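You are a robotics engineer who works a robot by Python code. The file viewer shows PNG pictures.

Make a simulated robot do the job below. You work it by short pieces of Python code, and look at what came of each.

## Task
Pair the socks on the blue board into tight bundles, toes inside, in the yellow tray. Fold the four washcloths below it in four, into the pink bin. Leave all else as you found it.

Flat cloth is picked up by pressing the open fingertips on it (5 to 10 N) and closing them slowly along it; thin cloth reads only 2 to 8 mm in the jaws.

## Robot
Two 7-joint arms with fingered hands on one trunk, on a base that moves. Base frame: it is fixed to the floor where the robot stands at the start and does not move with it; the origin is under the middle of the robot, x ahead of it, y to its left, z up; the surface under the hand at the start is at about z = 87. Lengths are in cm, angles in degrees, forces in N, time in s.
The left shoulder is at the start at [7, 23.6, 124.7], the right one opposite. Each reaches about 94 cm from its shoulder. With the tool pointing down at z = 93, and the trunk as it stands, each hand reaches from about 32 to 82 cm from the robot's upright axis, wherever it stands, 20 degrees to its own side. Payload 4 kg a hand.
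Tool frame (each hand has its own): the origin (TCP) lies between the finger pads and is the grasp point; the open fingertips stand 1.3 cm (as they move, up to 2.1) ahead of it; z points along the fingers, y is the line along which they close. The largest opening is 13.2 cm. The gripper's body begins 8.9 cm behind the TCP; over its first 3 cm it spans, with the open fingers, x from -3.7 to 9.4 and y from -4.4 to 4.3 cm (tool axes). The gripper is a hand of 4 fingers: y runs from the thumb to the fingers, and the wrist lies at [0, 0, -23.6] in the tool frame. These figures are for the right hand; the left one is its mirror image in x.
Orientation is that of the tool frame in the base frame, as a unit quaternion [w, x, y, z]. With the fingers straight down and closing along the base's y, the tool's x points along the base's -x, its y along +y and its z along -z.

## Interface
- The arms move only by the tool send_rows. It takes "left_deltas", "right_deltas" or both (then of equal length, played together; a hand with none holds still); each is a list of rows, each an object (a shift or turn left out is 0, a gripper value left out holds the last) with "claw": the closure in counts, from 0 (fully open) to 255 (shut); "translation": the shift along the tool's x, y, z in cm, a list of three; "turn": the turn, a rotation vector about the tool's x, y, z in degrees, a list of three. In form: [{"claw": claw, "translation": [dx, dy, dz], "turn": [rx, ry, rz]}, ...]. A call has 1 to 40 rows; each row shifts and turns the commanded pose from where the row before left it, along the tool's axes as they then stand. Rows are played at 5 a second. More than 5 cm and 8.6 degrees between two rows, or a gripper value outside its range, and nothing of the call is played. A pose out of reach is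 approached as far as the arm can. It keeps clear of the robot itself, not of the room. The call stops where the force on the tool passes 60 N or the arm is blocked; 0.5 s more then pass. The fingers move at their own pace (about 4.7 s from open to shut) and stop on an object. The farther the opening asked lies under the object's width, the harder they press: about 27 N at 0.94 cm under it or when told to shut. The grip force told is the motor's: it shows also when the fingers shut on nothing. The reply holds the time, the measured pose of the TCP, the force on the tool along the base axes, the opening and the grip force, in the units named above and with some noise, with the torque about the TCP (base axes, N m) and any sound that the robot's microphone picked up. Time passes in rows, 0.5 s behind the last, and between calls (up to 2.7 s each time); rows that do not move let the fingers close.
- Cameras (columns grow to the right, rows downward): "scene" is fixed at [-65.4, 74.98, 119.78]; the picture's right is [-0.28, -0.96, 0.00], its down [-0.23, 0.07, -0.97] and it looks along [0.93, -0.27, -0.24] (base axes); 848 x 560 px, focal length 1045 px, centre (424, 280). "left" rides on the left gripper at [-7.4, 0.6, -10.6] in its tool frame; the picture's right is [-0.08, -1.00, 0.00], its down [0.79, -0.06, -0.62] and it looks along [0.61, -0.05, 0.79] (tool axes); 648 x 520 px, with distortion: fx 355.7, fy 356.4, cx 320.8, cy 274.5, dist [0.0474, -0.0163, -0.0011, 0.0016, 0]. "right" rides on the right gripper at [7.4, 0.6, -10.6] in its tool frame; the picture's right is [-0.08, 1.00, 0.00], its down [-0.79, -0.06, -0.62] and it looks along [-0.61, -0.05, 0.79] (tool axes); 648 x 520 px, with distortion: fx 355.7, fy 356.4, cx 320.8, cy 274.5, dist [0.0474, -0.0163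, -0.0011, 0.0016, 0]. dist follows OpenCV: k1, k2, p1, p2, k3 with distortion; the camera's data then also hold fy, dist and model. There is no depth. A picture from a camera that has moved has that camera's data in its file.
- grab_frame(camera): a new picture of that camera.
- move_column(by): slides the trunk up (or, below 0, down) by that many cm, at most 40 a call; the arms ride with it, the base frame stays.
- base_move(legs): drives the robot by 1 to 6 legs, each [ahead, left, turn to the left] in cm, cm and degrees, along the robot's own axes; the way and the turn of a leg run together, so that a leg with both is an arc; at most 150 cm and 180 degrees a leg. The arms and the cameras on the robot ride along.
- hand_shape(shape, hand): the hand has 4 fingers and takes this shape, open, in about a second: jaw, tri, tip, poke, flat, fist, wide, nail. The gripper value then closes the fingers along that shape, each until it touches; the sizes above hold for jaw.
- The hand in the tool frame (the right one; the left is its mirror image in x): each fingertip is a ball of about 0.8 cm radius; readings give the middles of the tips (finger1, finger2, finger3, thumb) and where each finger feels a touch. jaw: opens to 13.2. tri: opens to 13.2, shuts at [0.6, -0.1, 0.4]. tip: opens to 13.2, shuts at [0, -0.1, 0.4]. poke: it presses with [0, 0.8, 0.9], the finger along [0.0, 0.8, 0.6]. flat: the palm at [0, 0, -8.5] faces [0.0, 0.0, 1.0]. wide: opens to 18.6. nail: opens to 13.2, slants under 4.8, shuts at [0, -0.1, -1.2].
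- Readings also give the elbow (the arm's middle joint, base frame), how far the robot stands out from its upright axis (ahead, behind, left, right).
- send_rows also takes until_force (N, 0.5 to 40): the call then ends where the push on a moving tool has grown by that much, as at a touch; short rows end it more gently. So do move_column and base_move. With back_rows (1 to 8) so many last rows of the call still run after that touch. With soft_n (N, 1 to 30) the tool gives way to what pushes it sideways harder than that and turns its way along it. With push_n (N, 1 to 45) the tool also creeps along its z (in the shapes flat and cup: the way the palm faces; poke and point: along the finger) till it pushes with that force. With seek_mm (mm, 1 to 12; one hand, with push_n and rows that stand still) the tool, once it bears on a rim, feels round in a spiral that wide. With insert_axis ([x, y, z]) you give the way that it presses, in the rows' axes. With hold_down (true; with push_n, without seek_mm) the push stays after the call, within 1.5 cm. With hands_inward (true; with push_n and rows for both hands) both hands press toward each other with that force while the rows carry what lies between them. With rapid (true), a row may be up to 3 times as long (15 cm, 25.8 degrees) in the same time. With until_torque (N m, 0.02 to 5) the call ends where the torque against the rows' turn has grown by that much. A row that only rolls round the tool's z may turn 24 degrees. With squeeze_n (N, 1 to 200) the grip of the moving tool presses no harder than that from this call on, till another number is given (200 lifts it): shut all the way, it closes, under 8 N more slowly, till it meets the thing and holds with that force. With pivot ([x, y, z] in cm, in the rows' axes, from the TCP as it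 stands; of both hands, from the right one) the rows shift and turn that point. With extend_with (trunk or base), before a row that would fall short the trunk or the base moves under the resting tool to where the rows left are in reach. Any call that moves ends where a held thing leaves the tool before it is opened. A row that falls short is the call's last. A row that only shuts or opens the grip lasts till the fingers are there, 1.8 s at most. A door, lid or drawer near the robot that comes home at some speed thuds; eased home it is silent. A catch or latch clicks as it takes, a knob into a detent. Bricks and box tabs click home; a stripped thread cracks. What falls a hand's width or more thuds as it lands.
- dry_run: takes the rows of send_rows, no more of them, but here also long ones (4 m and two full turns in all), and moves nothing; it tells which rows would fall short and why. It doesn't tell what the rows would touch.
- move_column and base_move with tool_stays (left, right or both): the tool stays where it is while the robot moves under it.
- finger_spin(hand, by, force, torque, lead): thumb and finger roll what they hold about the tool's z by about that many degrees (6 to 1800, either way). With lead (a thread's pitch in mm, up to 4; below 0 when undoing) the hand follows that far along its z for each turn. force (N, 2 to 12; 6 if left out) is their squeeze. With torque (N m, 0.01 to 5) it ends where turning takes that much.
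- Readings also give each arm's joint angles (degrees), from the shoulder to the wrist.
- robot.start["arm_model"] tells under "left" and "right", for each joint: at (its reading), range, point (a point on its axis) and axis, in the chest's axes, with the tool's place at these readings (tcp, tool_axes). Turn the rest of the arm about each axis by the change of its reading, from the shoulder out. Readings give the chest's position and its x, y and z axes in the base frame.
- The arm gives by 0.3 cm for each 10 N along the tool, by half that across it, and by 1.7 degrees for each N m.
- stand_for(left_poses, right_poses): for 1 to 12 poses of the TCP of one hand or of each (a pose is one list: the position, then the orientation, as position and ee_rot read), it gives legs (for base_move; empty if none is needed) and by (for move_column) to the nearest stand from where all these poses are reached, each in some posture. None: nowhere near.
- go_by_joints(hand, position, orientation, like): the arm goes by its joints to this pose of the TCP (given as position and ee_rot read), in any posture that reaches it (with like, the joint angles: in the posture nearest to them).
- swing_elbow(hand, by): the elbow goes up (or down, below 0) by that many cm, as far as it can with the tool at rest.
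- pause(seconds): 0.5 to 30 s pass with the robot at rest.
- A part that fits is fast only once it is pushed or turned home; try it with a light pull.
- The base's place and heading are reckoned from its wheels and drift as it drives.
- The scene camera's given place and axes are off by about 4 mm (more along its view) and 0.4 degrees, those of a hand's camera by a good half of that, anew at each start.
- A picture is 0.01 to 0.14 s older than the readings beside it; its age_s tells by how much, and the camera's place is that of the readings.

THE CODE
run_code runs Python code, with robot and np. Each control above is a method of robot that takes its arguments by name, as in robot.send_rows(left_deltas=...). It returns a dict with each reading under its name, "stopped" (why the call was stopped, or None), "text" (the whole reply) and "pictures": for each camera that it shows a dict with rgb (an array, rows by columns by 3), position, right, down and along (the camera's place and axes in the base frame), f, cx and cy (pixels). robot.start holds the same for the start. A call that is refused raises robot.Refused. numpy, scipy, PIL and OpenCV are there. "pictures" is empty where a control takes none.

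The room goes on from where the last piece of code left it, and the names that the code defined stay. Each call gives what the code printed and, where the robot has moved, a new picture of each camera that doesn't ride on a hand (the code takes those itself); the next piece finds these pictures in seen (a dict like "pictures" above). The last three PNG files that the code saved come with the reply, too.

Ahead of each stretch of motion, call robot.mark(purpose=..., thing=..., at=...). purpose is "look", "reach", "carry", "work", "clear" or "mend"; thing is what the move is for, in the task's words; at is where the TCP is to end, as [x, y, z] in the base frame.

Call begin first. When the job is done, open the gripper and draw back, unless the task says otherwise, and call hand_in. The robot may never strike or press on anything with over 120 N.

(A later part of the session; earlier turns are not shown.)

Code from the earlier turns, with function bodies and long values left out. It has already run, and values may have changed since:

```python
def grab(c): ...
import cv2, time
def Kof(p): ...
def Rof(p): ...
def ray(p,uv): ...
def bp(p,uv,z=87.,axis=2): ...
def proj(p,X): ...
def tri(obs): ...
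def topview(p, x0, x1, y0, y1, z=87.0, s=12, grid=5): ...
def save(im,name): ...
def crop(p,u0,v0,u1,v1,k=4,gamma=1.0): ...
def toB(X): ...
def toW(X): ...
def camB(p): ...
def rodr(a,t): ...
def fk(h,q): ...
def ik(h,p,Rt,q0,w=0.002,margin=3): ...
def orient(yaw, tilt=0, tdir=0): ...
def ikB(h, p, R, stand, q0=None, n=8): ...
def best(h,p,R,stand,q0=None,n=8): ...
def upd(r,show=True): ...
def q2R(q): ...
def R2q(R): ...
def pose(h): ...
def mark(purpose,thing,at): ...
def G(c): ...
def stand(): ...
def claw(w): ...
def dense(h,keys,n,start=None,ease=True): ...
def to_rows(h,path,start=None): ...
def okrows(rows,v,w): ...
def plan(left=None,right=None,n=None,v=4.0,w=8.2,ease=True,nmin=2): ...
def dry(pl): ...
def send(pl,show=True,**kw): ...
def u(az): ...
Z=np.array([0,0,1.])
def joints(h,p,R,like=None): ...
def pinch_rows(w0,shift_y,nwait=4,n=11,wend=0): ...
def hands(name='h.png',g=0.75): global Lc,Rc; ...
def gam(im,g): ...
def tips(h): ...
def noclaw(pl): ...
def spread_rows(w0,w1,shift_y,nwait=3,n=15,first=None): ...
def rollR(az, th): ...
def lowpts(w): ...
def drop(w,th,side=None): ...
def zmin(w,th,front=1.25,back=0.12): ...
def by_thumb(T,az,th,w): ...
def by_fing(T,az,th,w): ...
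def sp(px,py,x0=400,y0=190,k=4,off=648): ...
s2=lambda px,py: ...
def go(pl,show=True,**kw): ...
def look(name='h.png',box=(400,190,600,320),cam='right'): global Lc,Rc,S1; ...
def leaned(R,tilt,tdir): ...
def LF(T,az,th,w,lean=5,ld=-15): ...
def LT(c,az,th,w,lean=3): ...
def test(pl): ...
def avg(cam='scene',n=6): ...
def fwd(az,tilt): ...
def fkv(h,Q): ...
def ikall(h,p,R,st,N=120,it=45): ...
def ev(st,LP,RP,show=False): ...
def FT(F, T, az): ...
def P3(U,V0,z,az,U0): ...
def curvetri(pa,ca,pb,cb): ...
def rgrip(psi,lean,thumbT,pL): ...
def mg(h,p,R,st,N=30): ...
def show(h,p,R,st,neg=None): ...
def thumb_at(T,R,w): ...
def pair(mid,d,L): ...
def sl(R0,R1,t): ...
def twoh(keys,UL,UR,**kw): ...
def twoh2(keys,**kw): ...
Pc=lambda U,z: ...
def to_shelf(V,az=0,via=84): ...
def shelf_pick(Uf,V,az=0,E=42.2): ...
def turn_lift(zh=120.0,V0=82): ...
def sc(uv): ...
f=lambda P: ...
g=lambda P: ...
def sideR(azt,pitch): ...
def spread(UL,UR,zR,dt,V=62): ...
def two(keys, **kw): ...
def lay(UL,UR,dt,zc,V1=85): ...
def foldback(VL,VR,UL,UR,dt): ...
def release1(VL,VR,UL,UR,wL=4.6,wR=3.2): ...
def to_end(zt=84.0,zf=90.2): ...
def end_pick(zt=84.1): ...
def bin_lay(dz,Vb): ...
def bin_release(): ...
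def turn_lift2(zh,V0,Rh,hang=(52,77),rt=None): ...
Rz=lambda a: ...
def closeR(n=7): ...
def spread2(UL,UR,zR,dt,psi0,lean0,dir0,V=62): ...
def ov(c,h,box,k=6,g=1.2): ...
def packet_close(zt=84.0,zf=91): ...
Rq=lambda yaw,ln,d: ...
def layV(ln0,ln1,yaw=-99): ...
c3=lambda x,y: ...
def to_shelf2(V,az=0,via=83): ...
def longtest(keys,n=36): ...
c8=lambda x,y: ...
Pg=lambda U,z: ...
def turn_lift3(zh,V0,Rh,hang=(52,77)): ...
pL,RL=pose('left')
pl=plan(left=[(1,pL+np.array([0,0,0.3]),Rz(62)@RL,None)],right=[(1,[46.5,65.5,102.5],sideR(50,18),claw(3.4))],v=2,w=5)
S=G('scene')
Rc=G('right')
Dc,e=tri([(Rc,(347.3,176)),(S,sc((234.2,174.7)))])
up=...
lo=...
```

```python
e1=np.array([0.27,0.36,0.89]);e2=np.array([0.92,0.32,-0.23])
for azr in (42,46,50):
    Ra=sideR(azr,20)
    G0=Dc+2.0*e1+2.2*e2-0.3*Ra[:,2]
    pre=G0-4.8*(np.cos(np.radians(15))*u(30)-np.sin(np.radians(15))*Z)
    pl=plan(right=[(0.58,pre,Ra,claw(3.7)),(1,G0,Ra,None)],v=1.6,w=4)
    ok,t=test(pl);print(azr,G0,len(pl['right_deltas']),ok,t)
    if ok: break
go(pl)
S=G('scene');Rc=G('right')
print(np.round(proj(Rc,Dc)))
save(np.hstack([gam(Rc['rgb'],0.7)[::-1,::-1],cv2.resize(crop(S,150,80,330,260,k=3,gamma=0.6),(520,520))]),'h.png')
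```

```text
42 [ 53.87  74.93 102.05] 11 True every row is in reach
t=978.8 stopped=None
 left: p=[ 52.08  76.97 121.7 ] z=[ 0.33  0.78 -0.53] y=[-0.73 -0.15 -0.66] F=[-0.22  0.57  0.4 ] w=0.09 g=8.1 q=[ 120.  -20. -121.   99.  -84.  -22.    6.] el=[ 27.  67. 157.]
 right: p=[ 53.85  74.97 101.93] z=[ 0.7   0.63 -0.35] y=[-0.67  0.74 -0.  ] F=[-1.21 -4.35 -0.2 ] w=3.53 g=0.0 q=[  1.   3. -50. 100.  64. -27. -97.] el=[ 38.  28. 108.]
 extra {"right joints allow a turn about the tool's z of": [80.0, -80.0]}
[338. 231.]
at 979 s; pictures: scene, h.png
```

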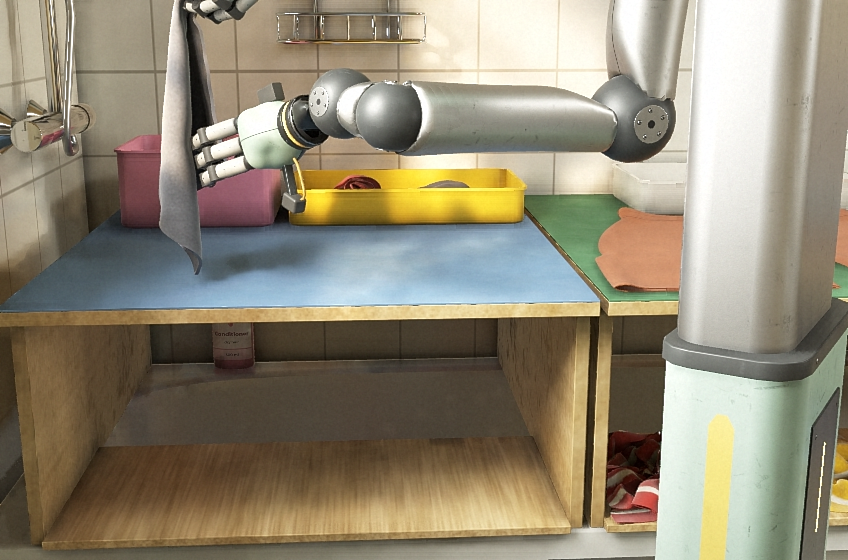

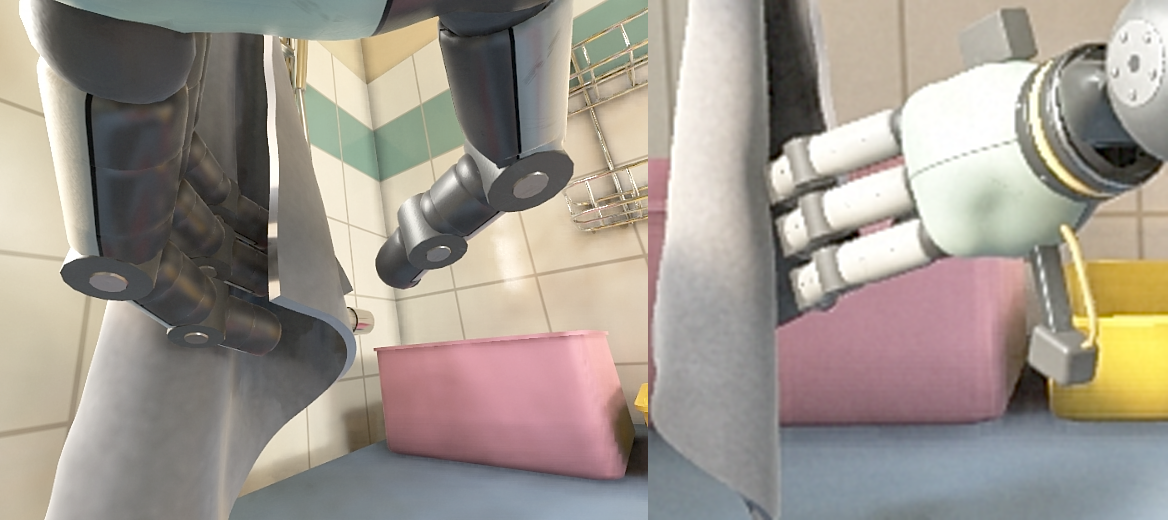

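```python
Rc=G('right');p,R=pose('right');pl_=pose('left')[0]
save(ov(Rc,'right',(270,140,420,340),k=5,g=0.6)[::-1,::-1],'h.png')
o=np.array(Rc['position']);d=bp(Rc,(373,221),101)-o;d/=np.linalg.norm(d)
for s in np.arange(7,12.1,1): X=o+s*d;print(s,((X-p)@R).round(2),round(np.linalg.norm(X-pl_),2),X.round(1))
```

```text
7.0 [ 3.84  1.27 -4.6 ] 22.55 [48.8 72.1 99.9]
8.0 [ 3.34  1.38 -3.74] 22.15 [ 49.5  72.9 100.1]
9.0 [ 2.84  1.48 -2.88] 21.79 [ 50.1  73.6 100.3]
10.0 [ 2.34  1.59 -2.02] 21.47 [ 50.8  74.3 100.4]
11.0 [ 1.84  1.69 -1.16] 21.19 [ 51.4  75.1 100.6]
12.0 [ 1.34  1.8  -0.3 ] 20.96 [ 52.1  75.8 100.8]
at 982 s; pictures: h.png
```

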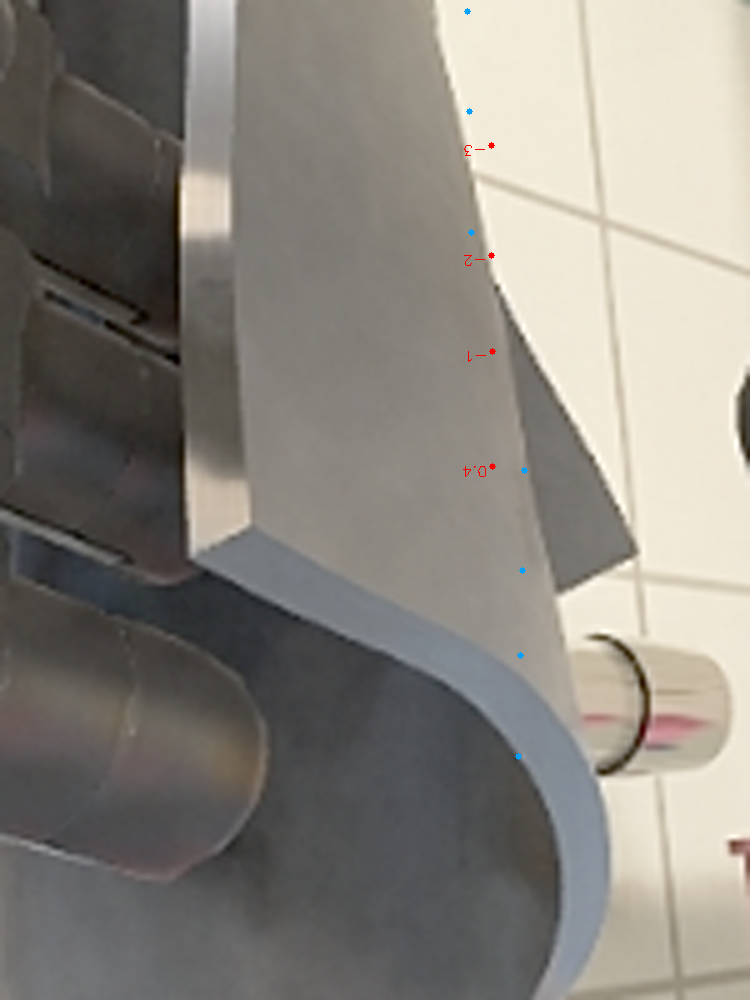

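```python
p,R=pose('right')
pl=plan(right=[(1,p+0.4*R[:,1]+0.2*R[:,2],R,255)],n=6,ease=False); pl['right_deltas']+=[{}]*3
go(pl,squeeze_n=8)
Rc=G('right');S=G('scene')
save(np.hstack([cv2.resize(ov(Rc,'right',(240,140,420,340),k=4,g=0.6)[::-1,::-1],(720,800)),cv2.resize(crop(S,130,0,330,290,k=3,gamma=0.6),(552,800))]),'h.png')
print(tips('right'),np.linalg.norm(pose('left')[0]-pose('right')[0]))
```

```text
t=987.9 stopped=None
 left: p=[ 52.07  76.97 121.7 ] z=[ 0.33  0.78 -0.53] y=[-0.73 -0.15 -0.66] F=[0.09 0.53 0.2 ] w=0.09 g=8.3 q=[ 120.  -20. -121.   99.  -84.  -22.    6.] el=[ 27.  67. 157.]
 right: p=[ 53.66  75.39 101.93] z=[ 0.69  0.63 -0.34] y=[-0.67  0.74 -0.  ] F=[-1.51 -4.41  0.2 ] w=0.0 g=7.8 q=[  2.   3. -50.  99.  64. -27. -97.] el=[ 38.  28. 108.]
 extra {'left_mean force': [0.03, 0.39, 0.12], 'right_mean force': [-2.21, -3.98, 0.15], "right joints allow a turn about the tool's z of": [80.0, -80.0]}
[[ 53.46  74.94  99.64]
 [ 53.63  76.55 101.74]
 [ 54.5   76.16 103.94]
 [ 54.59  75.1  101.76]] 19.895682948820827
at 988 s; pictures: scene, h.png
```

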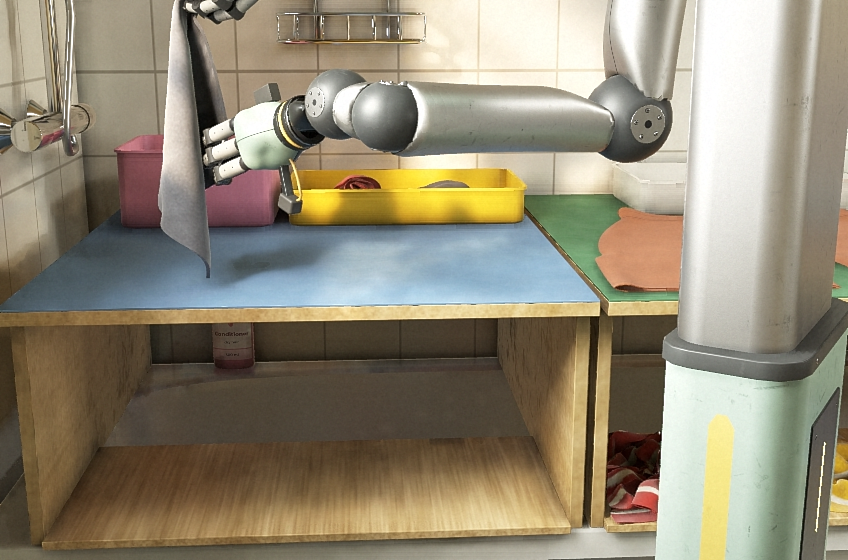

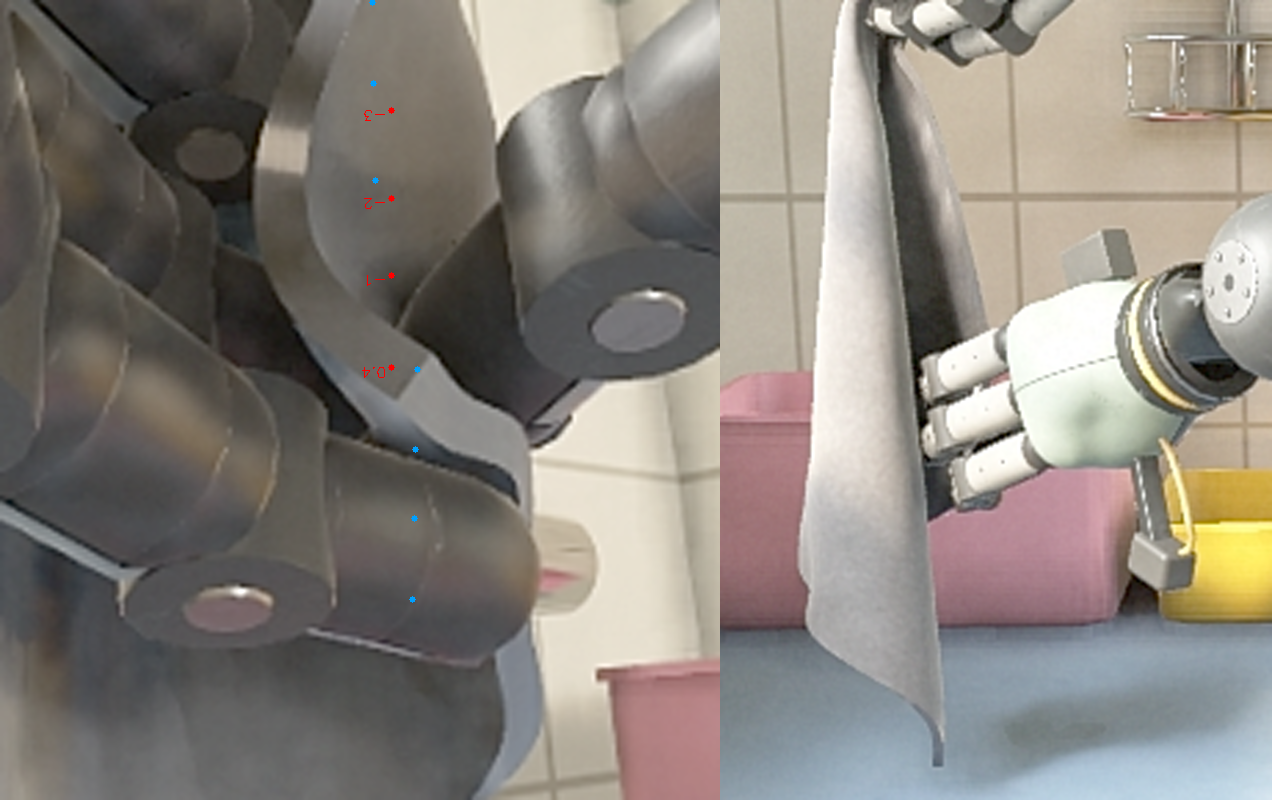

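```python
UL,UR,dt=39.2,59.6,-1.2
mark('work','spread the grey washcloth',[UL,62,114.4])
pl=spread2(UL,UR,113.2,dt,212,58,68)
print(len(pl['left_deltas']),test(pl))
go(pl)
upd(robot.pause(seconds=1.0),False)
hands()
```

```text
24 (True, 'every row is in reach')
t=993.8 stopped=None
 left: p=[ 39.34  62.   114.39] z=[ 0.47  0.09 -0.88] y=[ 0.05 -1.   -0.07] F=[0.01 0.41 0.9 ] w=0.09 g=7.6 q=[ 113.   13. -111.  137.  -57.  -24.   67.] el=[ 13.  82. 155.]
 right: p=[ 59.59  61.91 113.2 ] z=[ 0.    0.38 -0.93] y=[-0.01 -0.93 -0.38] F=[-0.46 -2.14 -0.6 ] w=0.0 g=8.3 q=[ 69.  58. -64. 124. -82. -15. -65.] el=[ 71.  25. 137.]
 extra {"left joints allow a turn about the tool's z of": [240.0, -110.0], "right joints allow a turn about the tool's z of": [230.0, -100.0]}
at 995 s; pictures: scene, h.png
```

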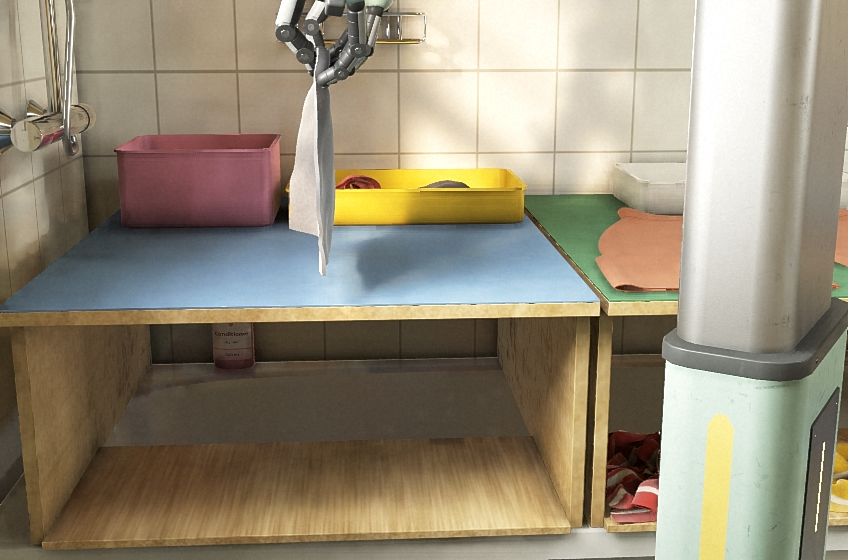

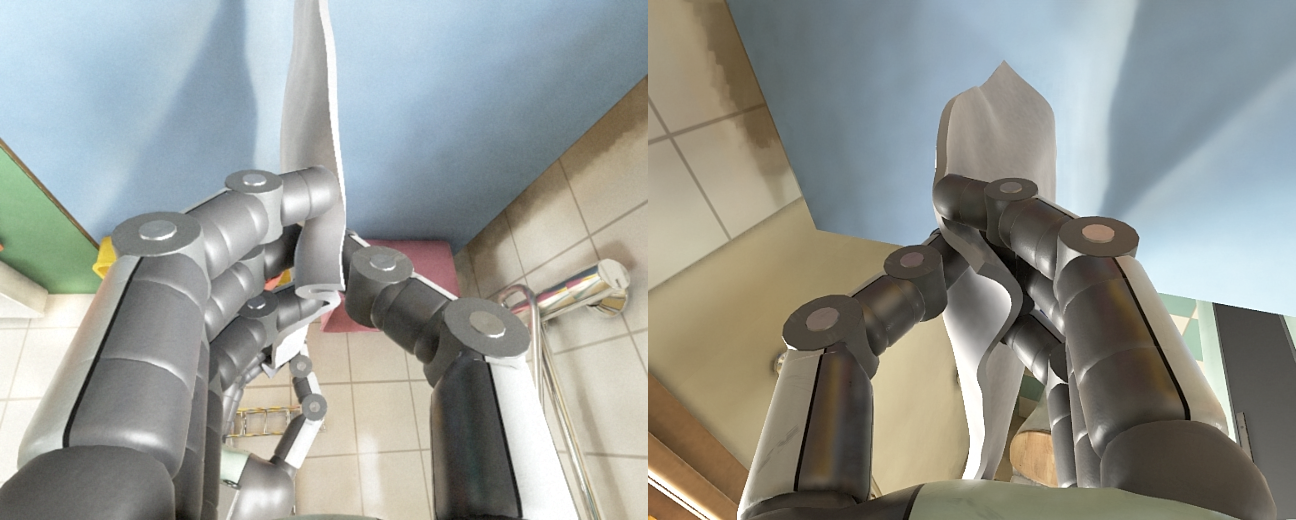

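```python
S=avg('scene',2);Rc=avg('right',2);Lc=avg('left',2)
print('far',tri([(Rc,(356,62)),(S,sc((290,228)))]))
for U_ in (36,37,38): print(bp(S,sc((323,275)),U_,0))
save(np.hstack([ov(Lc,'left',(250,150,400,390),k=4,g=0.9),ov(Rc,'right',(270,150,420,390),k=4,g=0.7),cv2.resize(crop(S,270,40,360,290,k=4,gamma=0.9),(346,960))]),'h.png')
```

```text
far (array([62.36, 67.57, 91.51]), [0.030122463024082207, 0.030122463024061637])
[36.   62.56 91.28]
[37.   62.58 91.03]
[38.   62.61 90.79]
at 996 s; pictures: h.png
```

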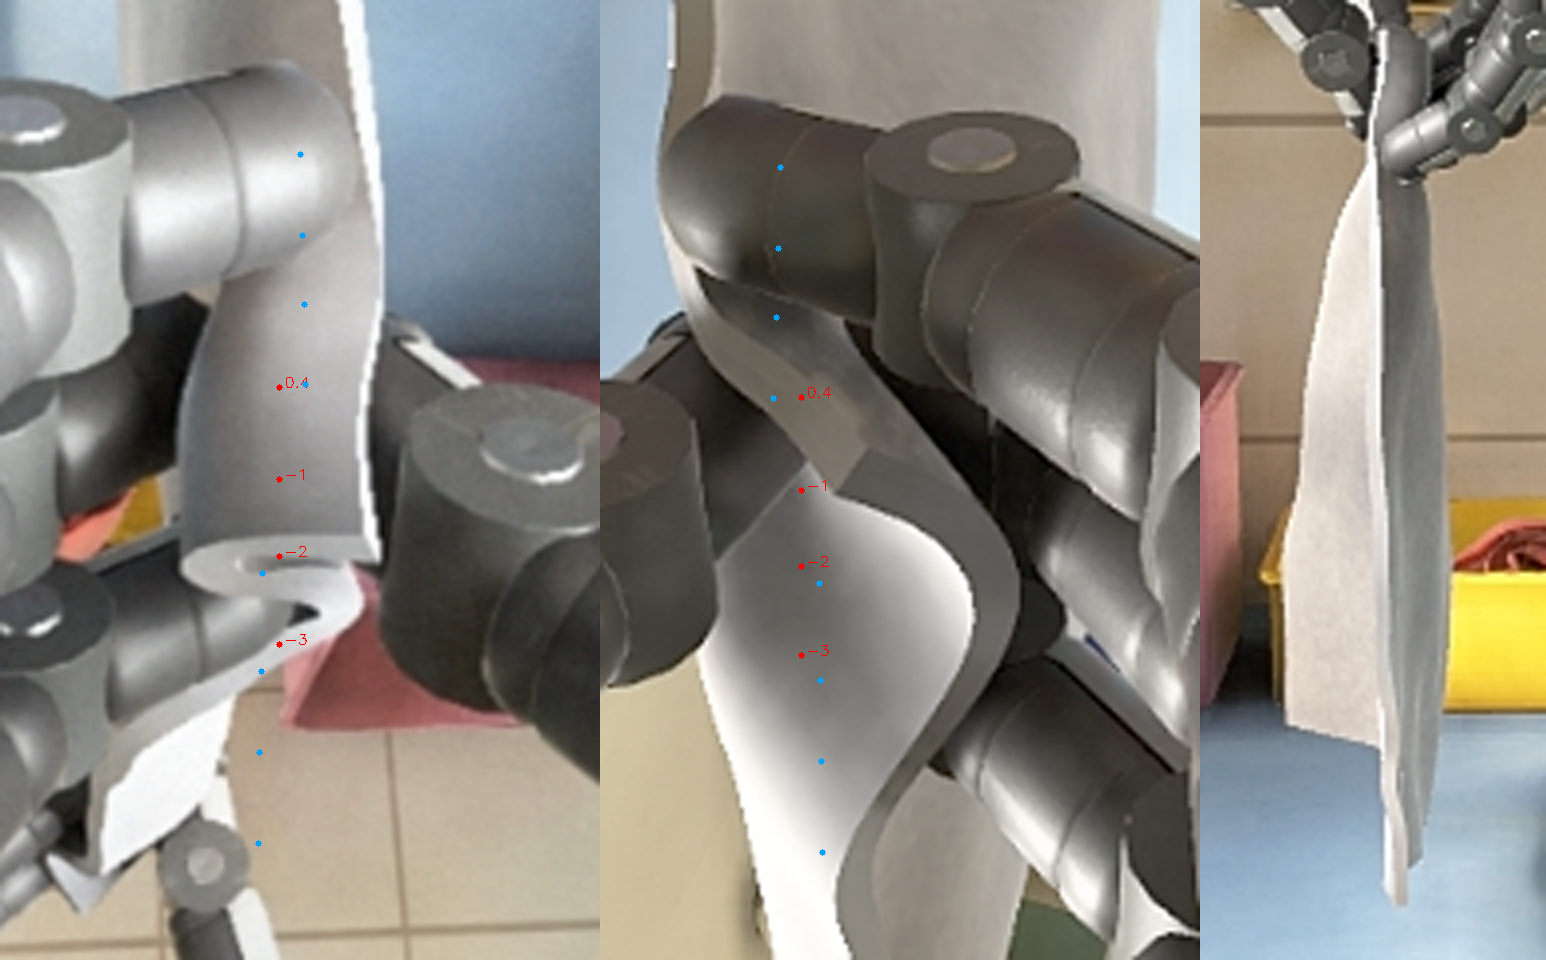

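```python
UL,UR,dt=39.1,59.8,-1.0
mark('work','grey washcloth, first fold',[UL,85,96])
pl=two([(1,[UL,60,110.4-dt],[UR,60.2,110.4],3,-5,26,None)],v=1.2,w=4.5)
print(len(pl['left_deltas']),test(pl))
go(pl)
upd(robot.pause(seconds=0.8),False)
S=G('scene');Rc=G('right');Lc=G('left')
save(np.hstack([gam(Lc['rgb'],0.9),gam(Rc['rgb'],0.7),cv2.resize(crop(S,280,60,400,320,k=2,gamma=0.9),(240,520))]),'h.png')
```

```text
8 (True, 'every row is in reach')
t=997.6 stopped=None
 left: p=[ 39.01  60.04 111.38] z=[ 0.43  0.05 -0.9 ] y=[ 0.02 -1.   -0.05] F=[0.66 0.75 0.8 ] w=0.09 g=7.7 q=[ 109.   10. -113.  135.  -56.  -25.   66.] el=[ 16.  81. 153.]
 right: p=[ 59.8   60.28 110.38] z=[-0.   -0.09 -1.  ] y=[ 0.   -1.    0.09] F=[-0.84 -1.82 -1.1 ] w=0.0 g=8.0 q=[  99.   39. -105.  105.  -84.    7.  -61.] el=[ 69.  36. 147.]
 extra {"left joints allow a turn about the tool's z of": [240.0, -110.0], "right joints allow a turn about the tool's z of": [230.0, -110.0]}
at 999 s; pictures: scene, h.png
```

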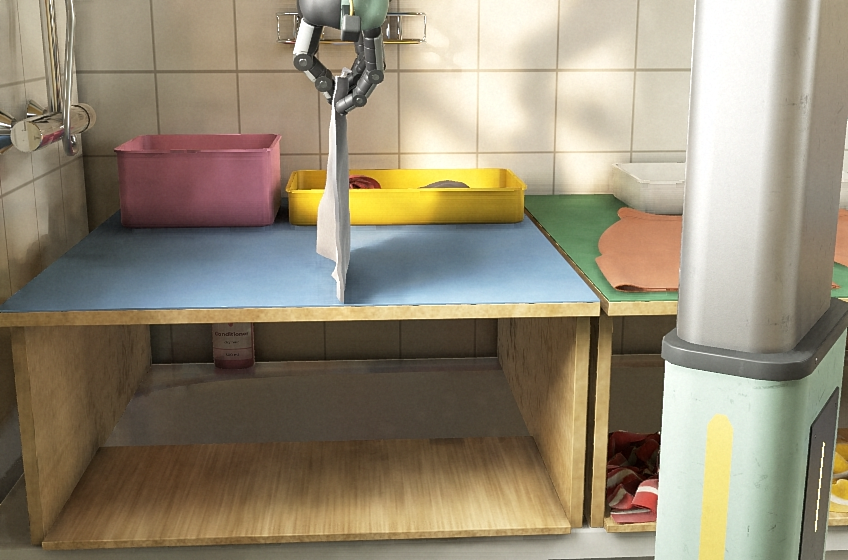

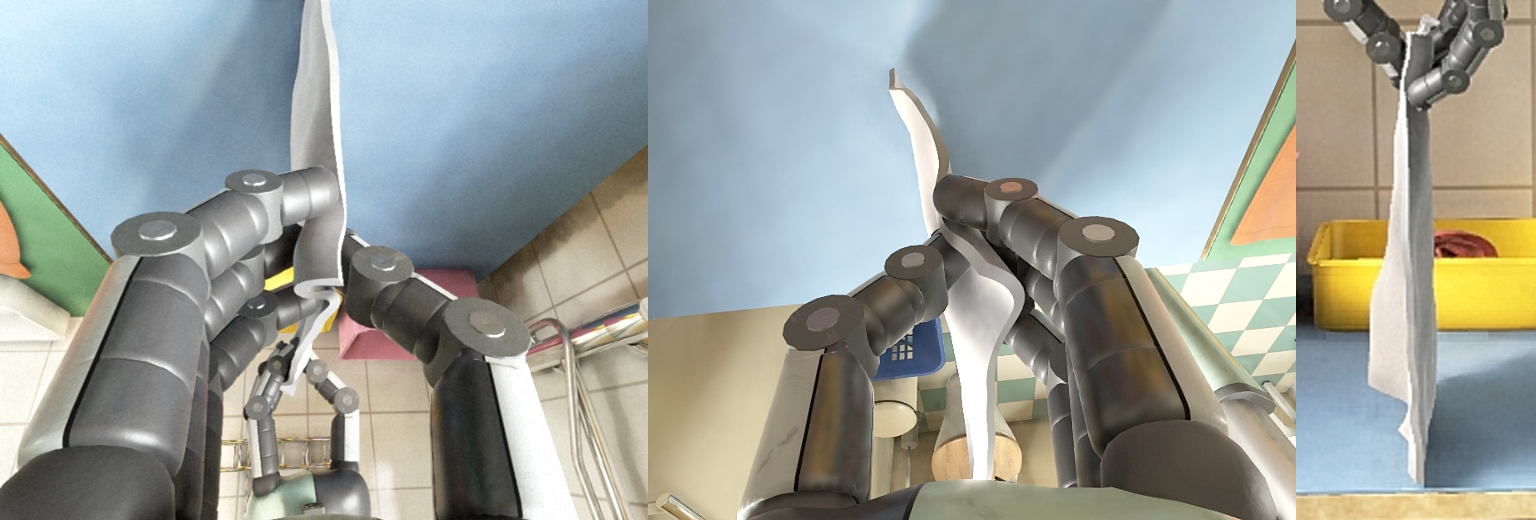

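```python
K=[(0.1,61.8,109.5,1,-5,26),(0.27,66,108.6,0,-5,25),(0.43,70.2,106.9,-2,-3,24),(0.62,75,103.8,-4,0,22),(0.82,80.3,99.6,-5,3,20),(1,85,95.8,-6,5,18)]
pl=two([(s,[UL,V,z-dt],[UR,V+0.2,z],tl,tr,ln,None) for s,V,z,tl,tr,ln in K],v=1.7,w=5)
print(len(pl['left_deltas']),test(pl))
go(pl)
hands()
S=avg('scene',3);save(crop(S,100,130,400,340,k=3,gamma=0.8),'s.png')
```

```text
25 (True, 'every row is in reach')
t=1004.8 stopped=None
 left: p=[39.22 85.08 96.85] z=[ 0.31 -0.1  -0.94] y=[-0.03 -1.    0.09] F=[0.78 0.68 1.1 ] w=0.09 g=7.6 q=[  91.   29. -123.   91.  -38.    4.    8.] el=[  5.  87. 142.]
 right: p=[59.86 85.09 95.7 ] z=[ 0.    0.08 -1.  ] y=[ 0.   -1.   -0.08] F=[-0.94 -1.84 -0.7 ] w=0.0 g=8.1 q=[  82.   -5. -126.   31.  -58.   24.  -80.] el=[ 52.  56. 137.]
 extra {"left joints allow a turn about the tool's z of": [190.0, -180.0], "right joints allow a turn about the tool's z of": [260.0, -110.0]}
at 1005 s; pictures: scene, h.png, s.png
```

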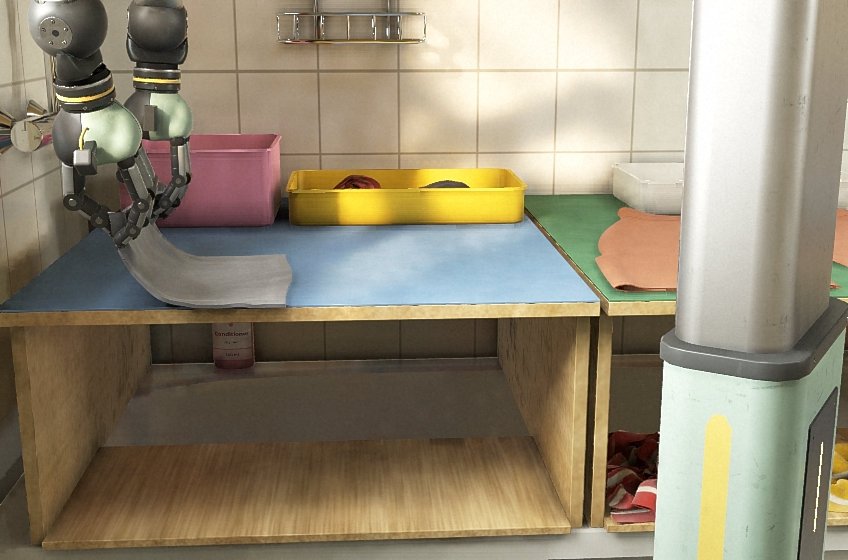

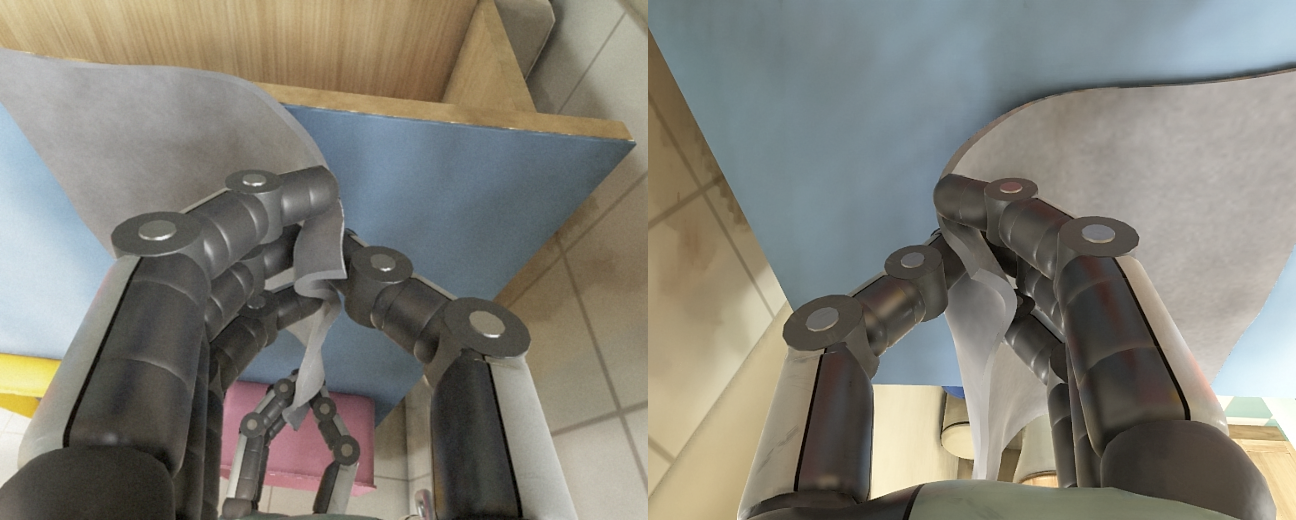

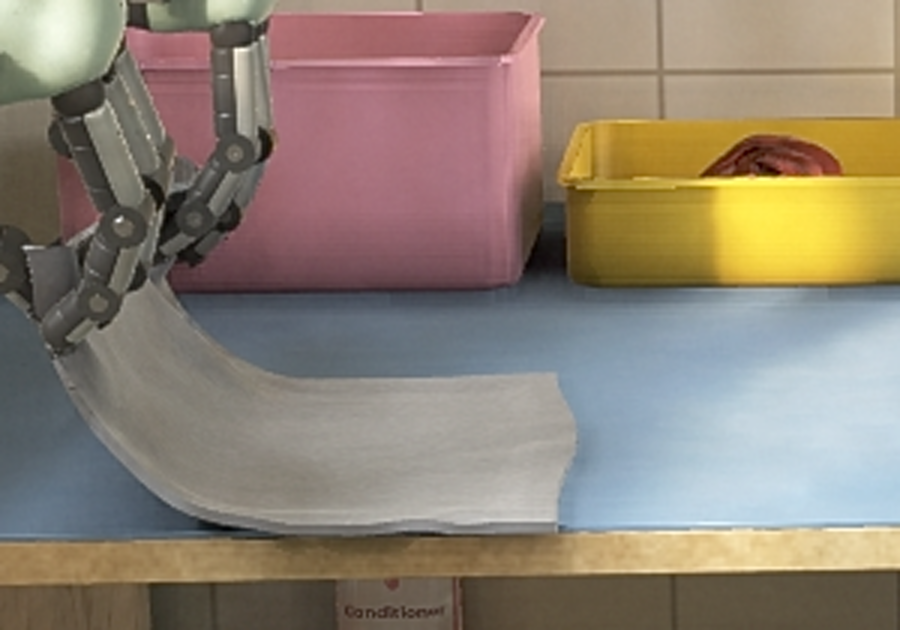

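```python
Lc=avg('left',3);Rc=avg('right',3)
for uv,z in [((285.7,305),87.7),((286,293),87.8),((292,275),88.2),((285,254.5),87.8)]:
    print(uv,bp(S,sc(uv),z).round(1))
for uv in [(0,50),(60,62),(130,66),(200,70),(0,105),(50,165),(100,240)]: print('L',uv,bp(Lc,uv,87.75).round(1))
for uv in [(300,106),(450,121),(630,141)]: print('edge',bp(Lc,uv,87.35).round(1))
for uv in [(647,70),(560,82),(450,88),(647,255),(610,315),(565,380)]: print('R',uv,bp(Rc,uv,87.8).round(1))
```

```text
(285.7, 305) [36.5 66.9 87.7]
(286, 293) [41.5 67.1 87.8]
(292, 275) [48.8 66.8 88.2]
(285, 254.5) [62.3 68.4 87.8]
L (0, 50) [38.4 68.4 87.8]
L (60, 62) [38.6 71.2 87.8]
L (130, 66) [38.4 74.7 87.8]
L (200, 70) [38.2 78.2 87.8]
L (0, 105) [41.5 66.2 87.8]
L (50, 165) [45.5 66.6 87.8]
L (100, 240) [53.2 66.1 87.8]
edge [39.6 82.9 87.4]
edge [39.6 90.6 87.4]
edge [39.7 99.4 87.4]
R (647, 70) [63.5 71.7 87.8]
R (560, 82) [63.3 75.  87.8]
R (450, 88) [63.4 79.6 87.8]
R (647, 255) [54.  67.6 87.8]
R (610, 315) [49.3 67.7 87.8]
R (565, 380) [42.3 68.2 87.8]
at 1005 s; pictures: none, as the robot has not moved
```

```python
VL,VR,UL,UR=70.7,73.7,40.7,61.2
mark('work','grey washcloth, first fold',[UL,VL,90.9])
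pl=two([(0.35,[UL-0.6,VL+8.0,98.3],[UR-0.5,VR+7.0,97.2],3,14,15,None),(0.7,[UL-0.1,VL+3.0,95.3],[UR-0.1,VR+3.0,94.6],13,21,9,None),(1,[UL,VL+0.3,90.7],[UR,VR+0.3,90.9],22,25,2,None)],v=1.7,w=5)
print(len(pl['left_deltas']),test(pl))
go(pl)
hands()
S=avg('scene',3);save(crop(S,140,190,380,340,k=4,gamma=0.8),'s.png')
```

```text
14 (True, 'every row is in reach')
t=1008.7 stopped=None
 left: p=[40.57 71.02 90.73] z=[ 0.03  0.37 -0.93] y=[ 0.01 -0.93 -0.37] F=[1.09 0.64 0.8 ] w=0.09 g=7.8 q=[  83.   -8. -127.   89.  -68.  -23.   47.] el=[ 24.  76. 137.]
 right: p=[61.11 74.13 90.84] z=[-0.    0.42 -0.91] y=[ 0.   -0.91 -0.42] F=[-1.74 -1.91 -0.5 ] w=0.0 g=8.1 q=[  78.   35. -117.   87.  -31.  -14.  -79.] el=[ 68.  38. 136.]
 extra {"left joints allow a turn about the tool's z of": [230.0, -130.0], "right joints allow a turn about the tool's z of": [360.0, -110.0]}
at 1009 s; pictures: scene, h.png, s.png
```

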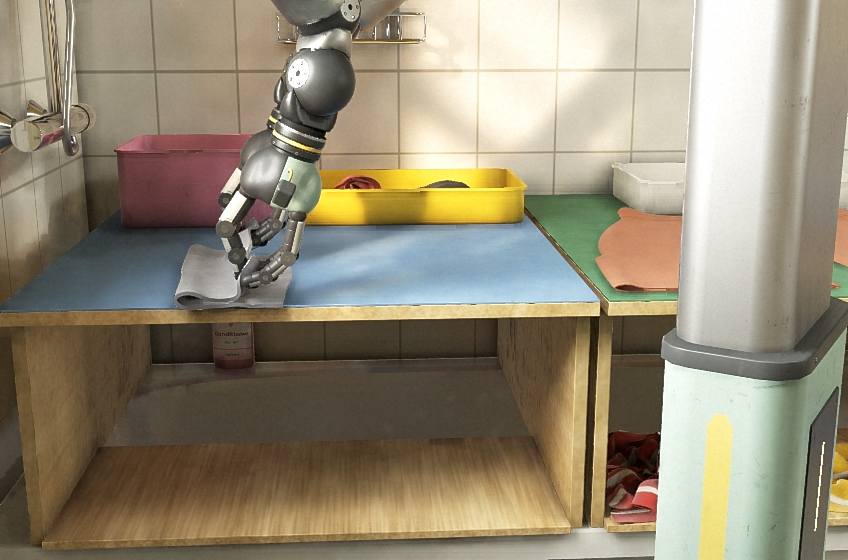

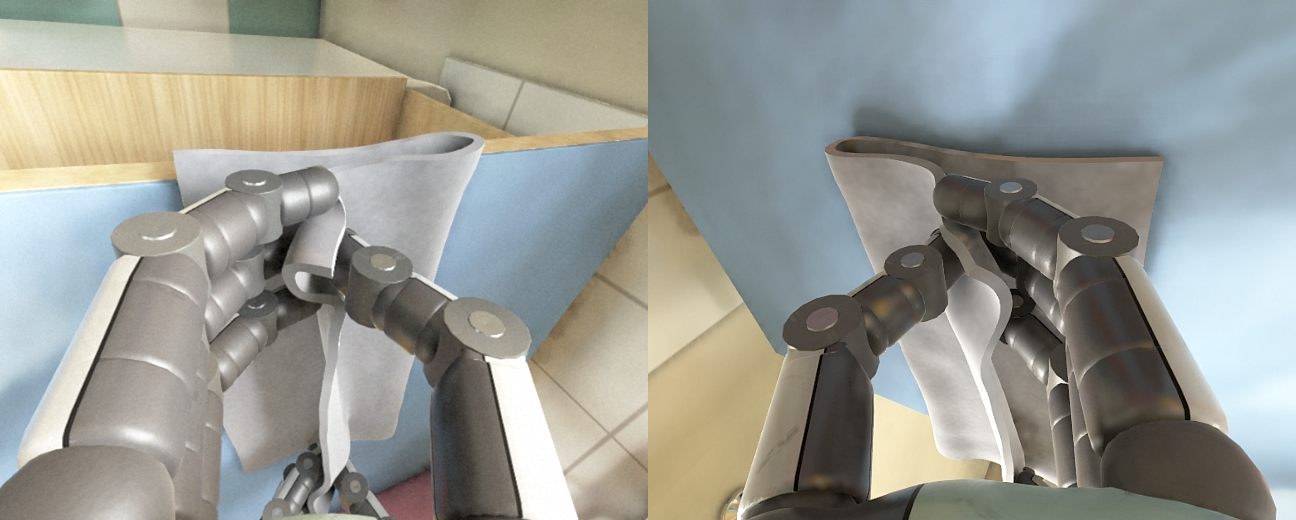

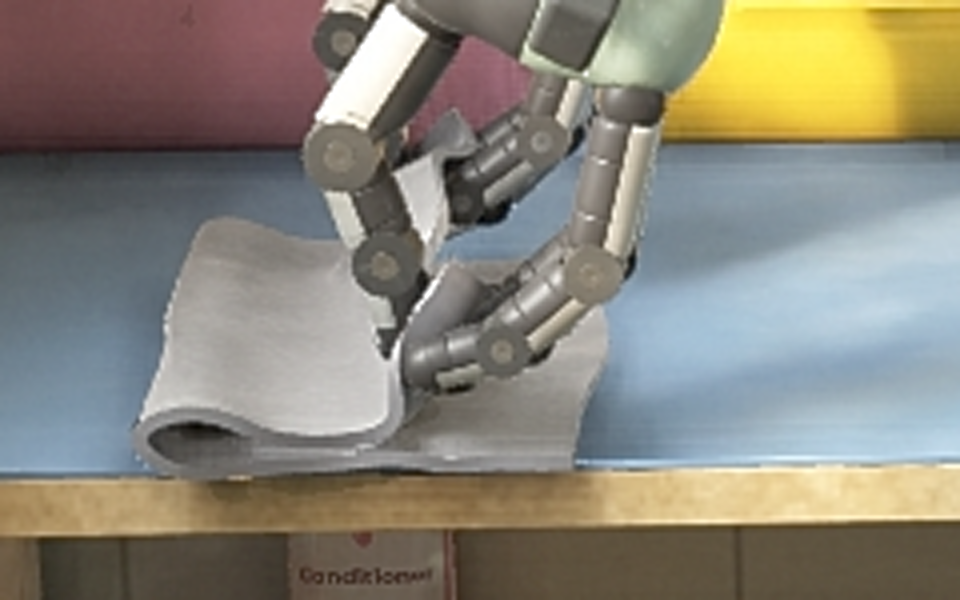

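```python
pL,RL=pose('left');pR,RR_=pose('right')
go(plan(left=[(1,[40.6,70.0,89.9],RL,None)],right=[(1,[61.1,73.4,90.1],RR_,None)],n=4),show=False)
p,R=pose('left')
r=send(plan(left=[(1,p+np.array([0,-0.3,-1.5]),R,None)],n=6,ease=False),show=False,until_force=2.0)
print(r['stopped'],pose('left')[0],r['left_wrist_force'],tips('left'))
if r['stopped']:
    p,R=pose('left');pR,RR_=pose('right')
    go(plan(left=[(1,p+np.array([-2.0,0,-0.05]),R,None)],right=[(1,pR+np.array([-1.9,0,0]),RR_,None)],n=7))
hands()
Lc=G('left')
S=avg('scene',3);save(crop(S,140,190,380,340,k=4,gamma=0.8),'s.png')
```

```text
stopped in row 5 (left hand): the force on the tool changed by as much as was asked; the commanded pose now lies on the row's line, as far along as the tool got [40.58 69.8  89.22] [1.4, 0.5, 1.8] [[38.3  69.57 88.65]
 [40.56 68.91 88.05]
 [42.9  69.45 88.78]
 [40.59 70.53 89.25]]
t=1013.2 stopped=None
 left: p=[38.56 69.79 89.1 ] z=[ 0.03  0.37 -0.93] y=[ 0.01 -0.93 -0.37] F=[1.75 0.89 1.9 ] w=0.09 g=7.9 q=[  80.   -7. -127.   91.  -69.  -27.   49.] el=[ 23.  76. 135.]
 right: p=[59.22 73.39 90.14] z=[-0.    0.42 -0.91] y=[ 0.   -0.91 -0.42] F=[-2.4  -2.15 -0.3 ] w=0.0 g=7.9 q=[  77.   35. -117.   89.  -30.  -16.  -79.] el=[ 68.  38. 135.]
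 extra {"left joints allow a turn about the tool's z of": [230.0, -130.0], "right joints allow a turn about the tool's z of": [360.0, -110.0]}
at 1013 s; pictures: scene, h.png, s.png
```

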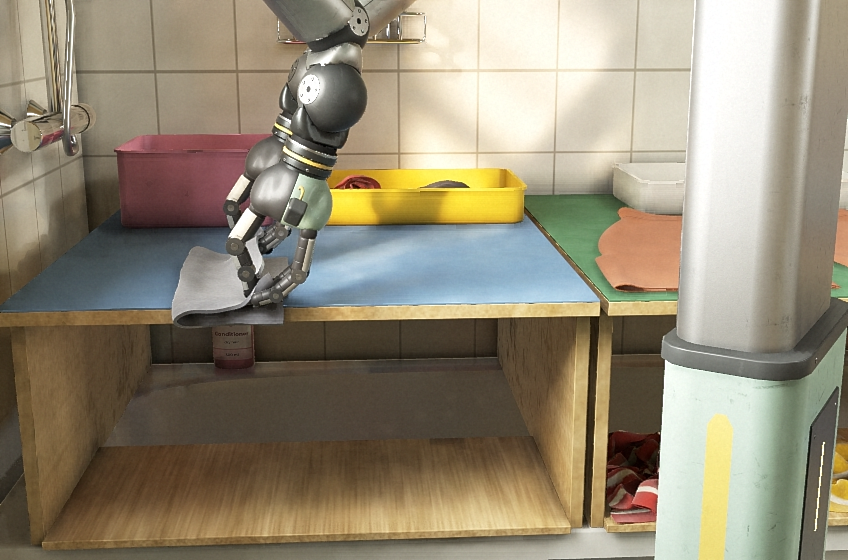

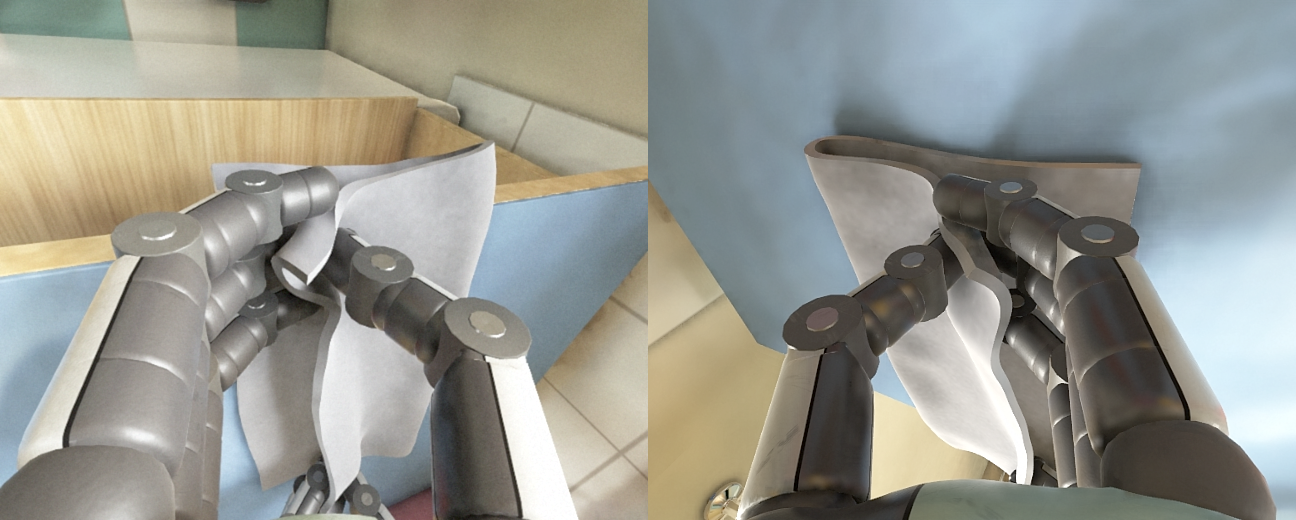

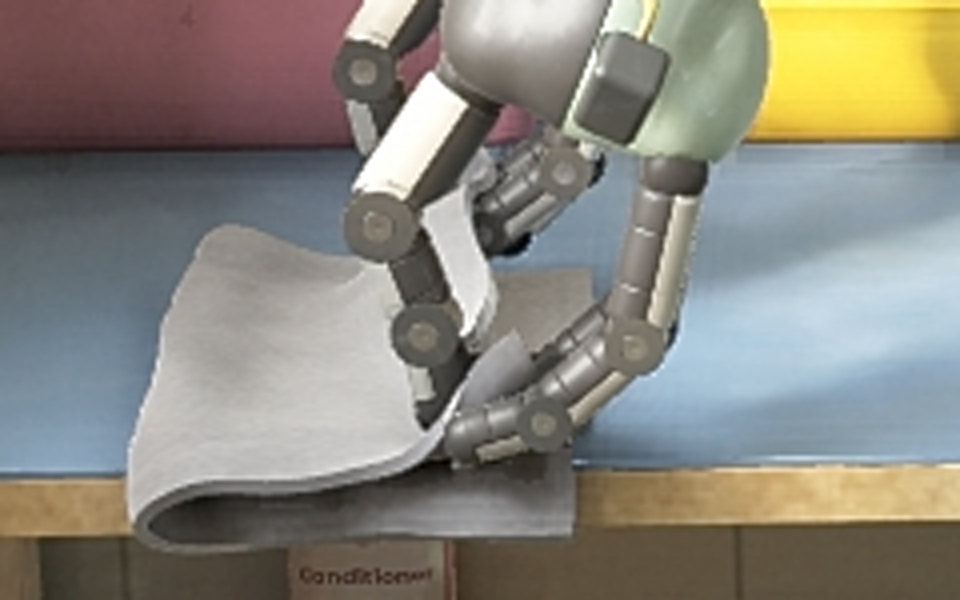

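```python
VL,VR,UL,UR=70.0,73.2,38.6,59.3
wL,wR=4.2,4.6
mark('clear','grey washcloth, first fold',[34.5,VL-3.5,99])
L_=[(0.14,[UL,VL,89.9],leaned(orient(270,20,90),3,0),255),(0.58,[UL-0.1,VL-wL/2-0.4,90.2],leaned(orient(270,7,90),6,0),claw(wL)),(0.76,[UL-0.4,VL-wL/2-1.6,91.6],leaned(orient(270,5,90),11,0),claw(wL+0.8)),(1,[34.5,VL-4,99],leaned(orient(270,5,90),22,0),claw(wL+0.8))]
R_=[(0.14,[UR,VR,89.95],orient(270,22,90),255),(0.58,[UR,VR-wR/2-0.6,90.2],orient(270,10,90),claw(wR)),(0.76,[UR+0.1,VR-wR/2-2.2,91.5],orient(270,8,90),claw(wR+0.6)),(1,[UR+2,VR-5.5,99],orient(270,12,90),claw(5))]
pl=plan(left=L_,right=R_,v=2.4,w=5,nmin=20,ease=False)
print(len(pl['left_deltas']),test(pl))
go(pl,squeeze_n=12)
hands()
S=avg('scene',3);save(crop(S,140,190,380,340,k=4,gamma=0.8),'s.png')
```

```text
20 (True, 'every row is in reach')
t=1017.8 stopped=None
 left: p=[34.49 66.07 99.08] z=[ 0.37  0.08 -0.93] y=[ 0.04 -1.   -0.07] F=[-0.13  0.59  0.9 ] w=4.9 g=0.1 q=[  90.   22. -122.  127.  -49.  -37.   41.] el=[  9.  86. 141.]
 right: p=[61.29 67.67 99.04] z=[ 0.    0.21 -0.98] y=[-0.   -0.98 -0.21] F=[-0.37 -1.61 -0.3 ] w=4.99 g=0.1 q=[  89.   40. -113.   98.  -55.   -9.  -69.] el=[ 69.  36. 142.]
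 extra {"left joints allow a turn about the tool's z of": [220.0, -140.0], "right joints allow a turn about the tool's z of": [250.0, -110.0]}
at 1018 s; pictures: scene, h.png, s.png
```

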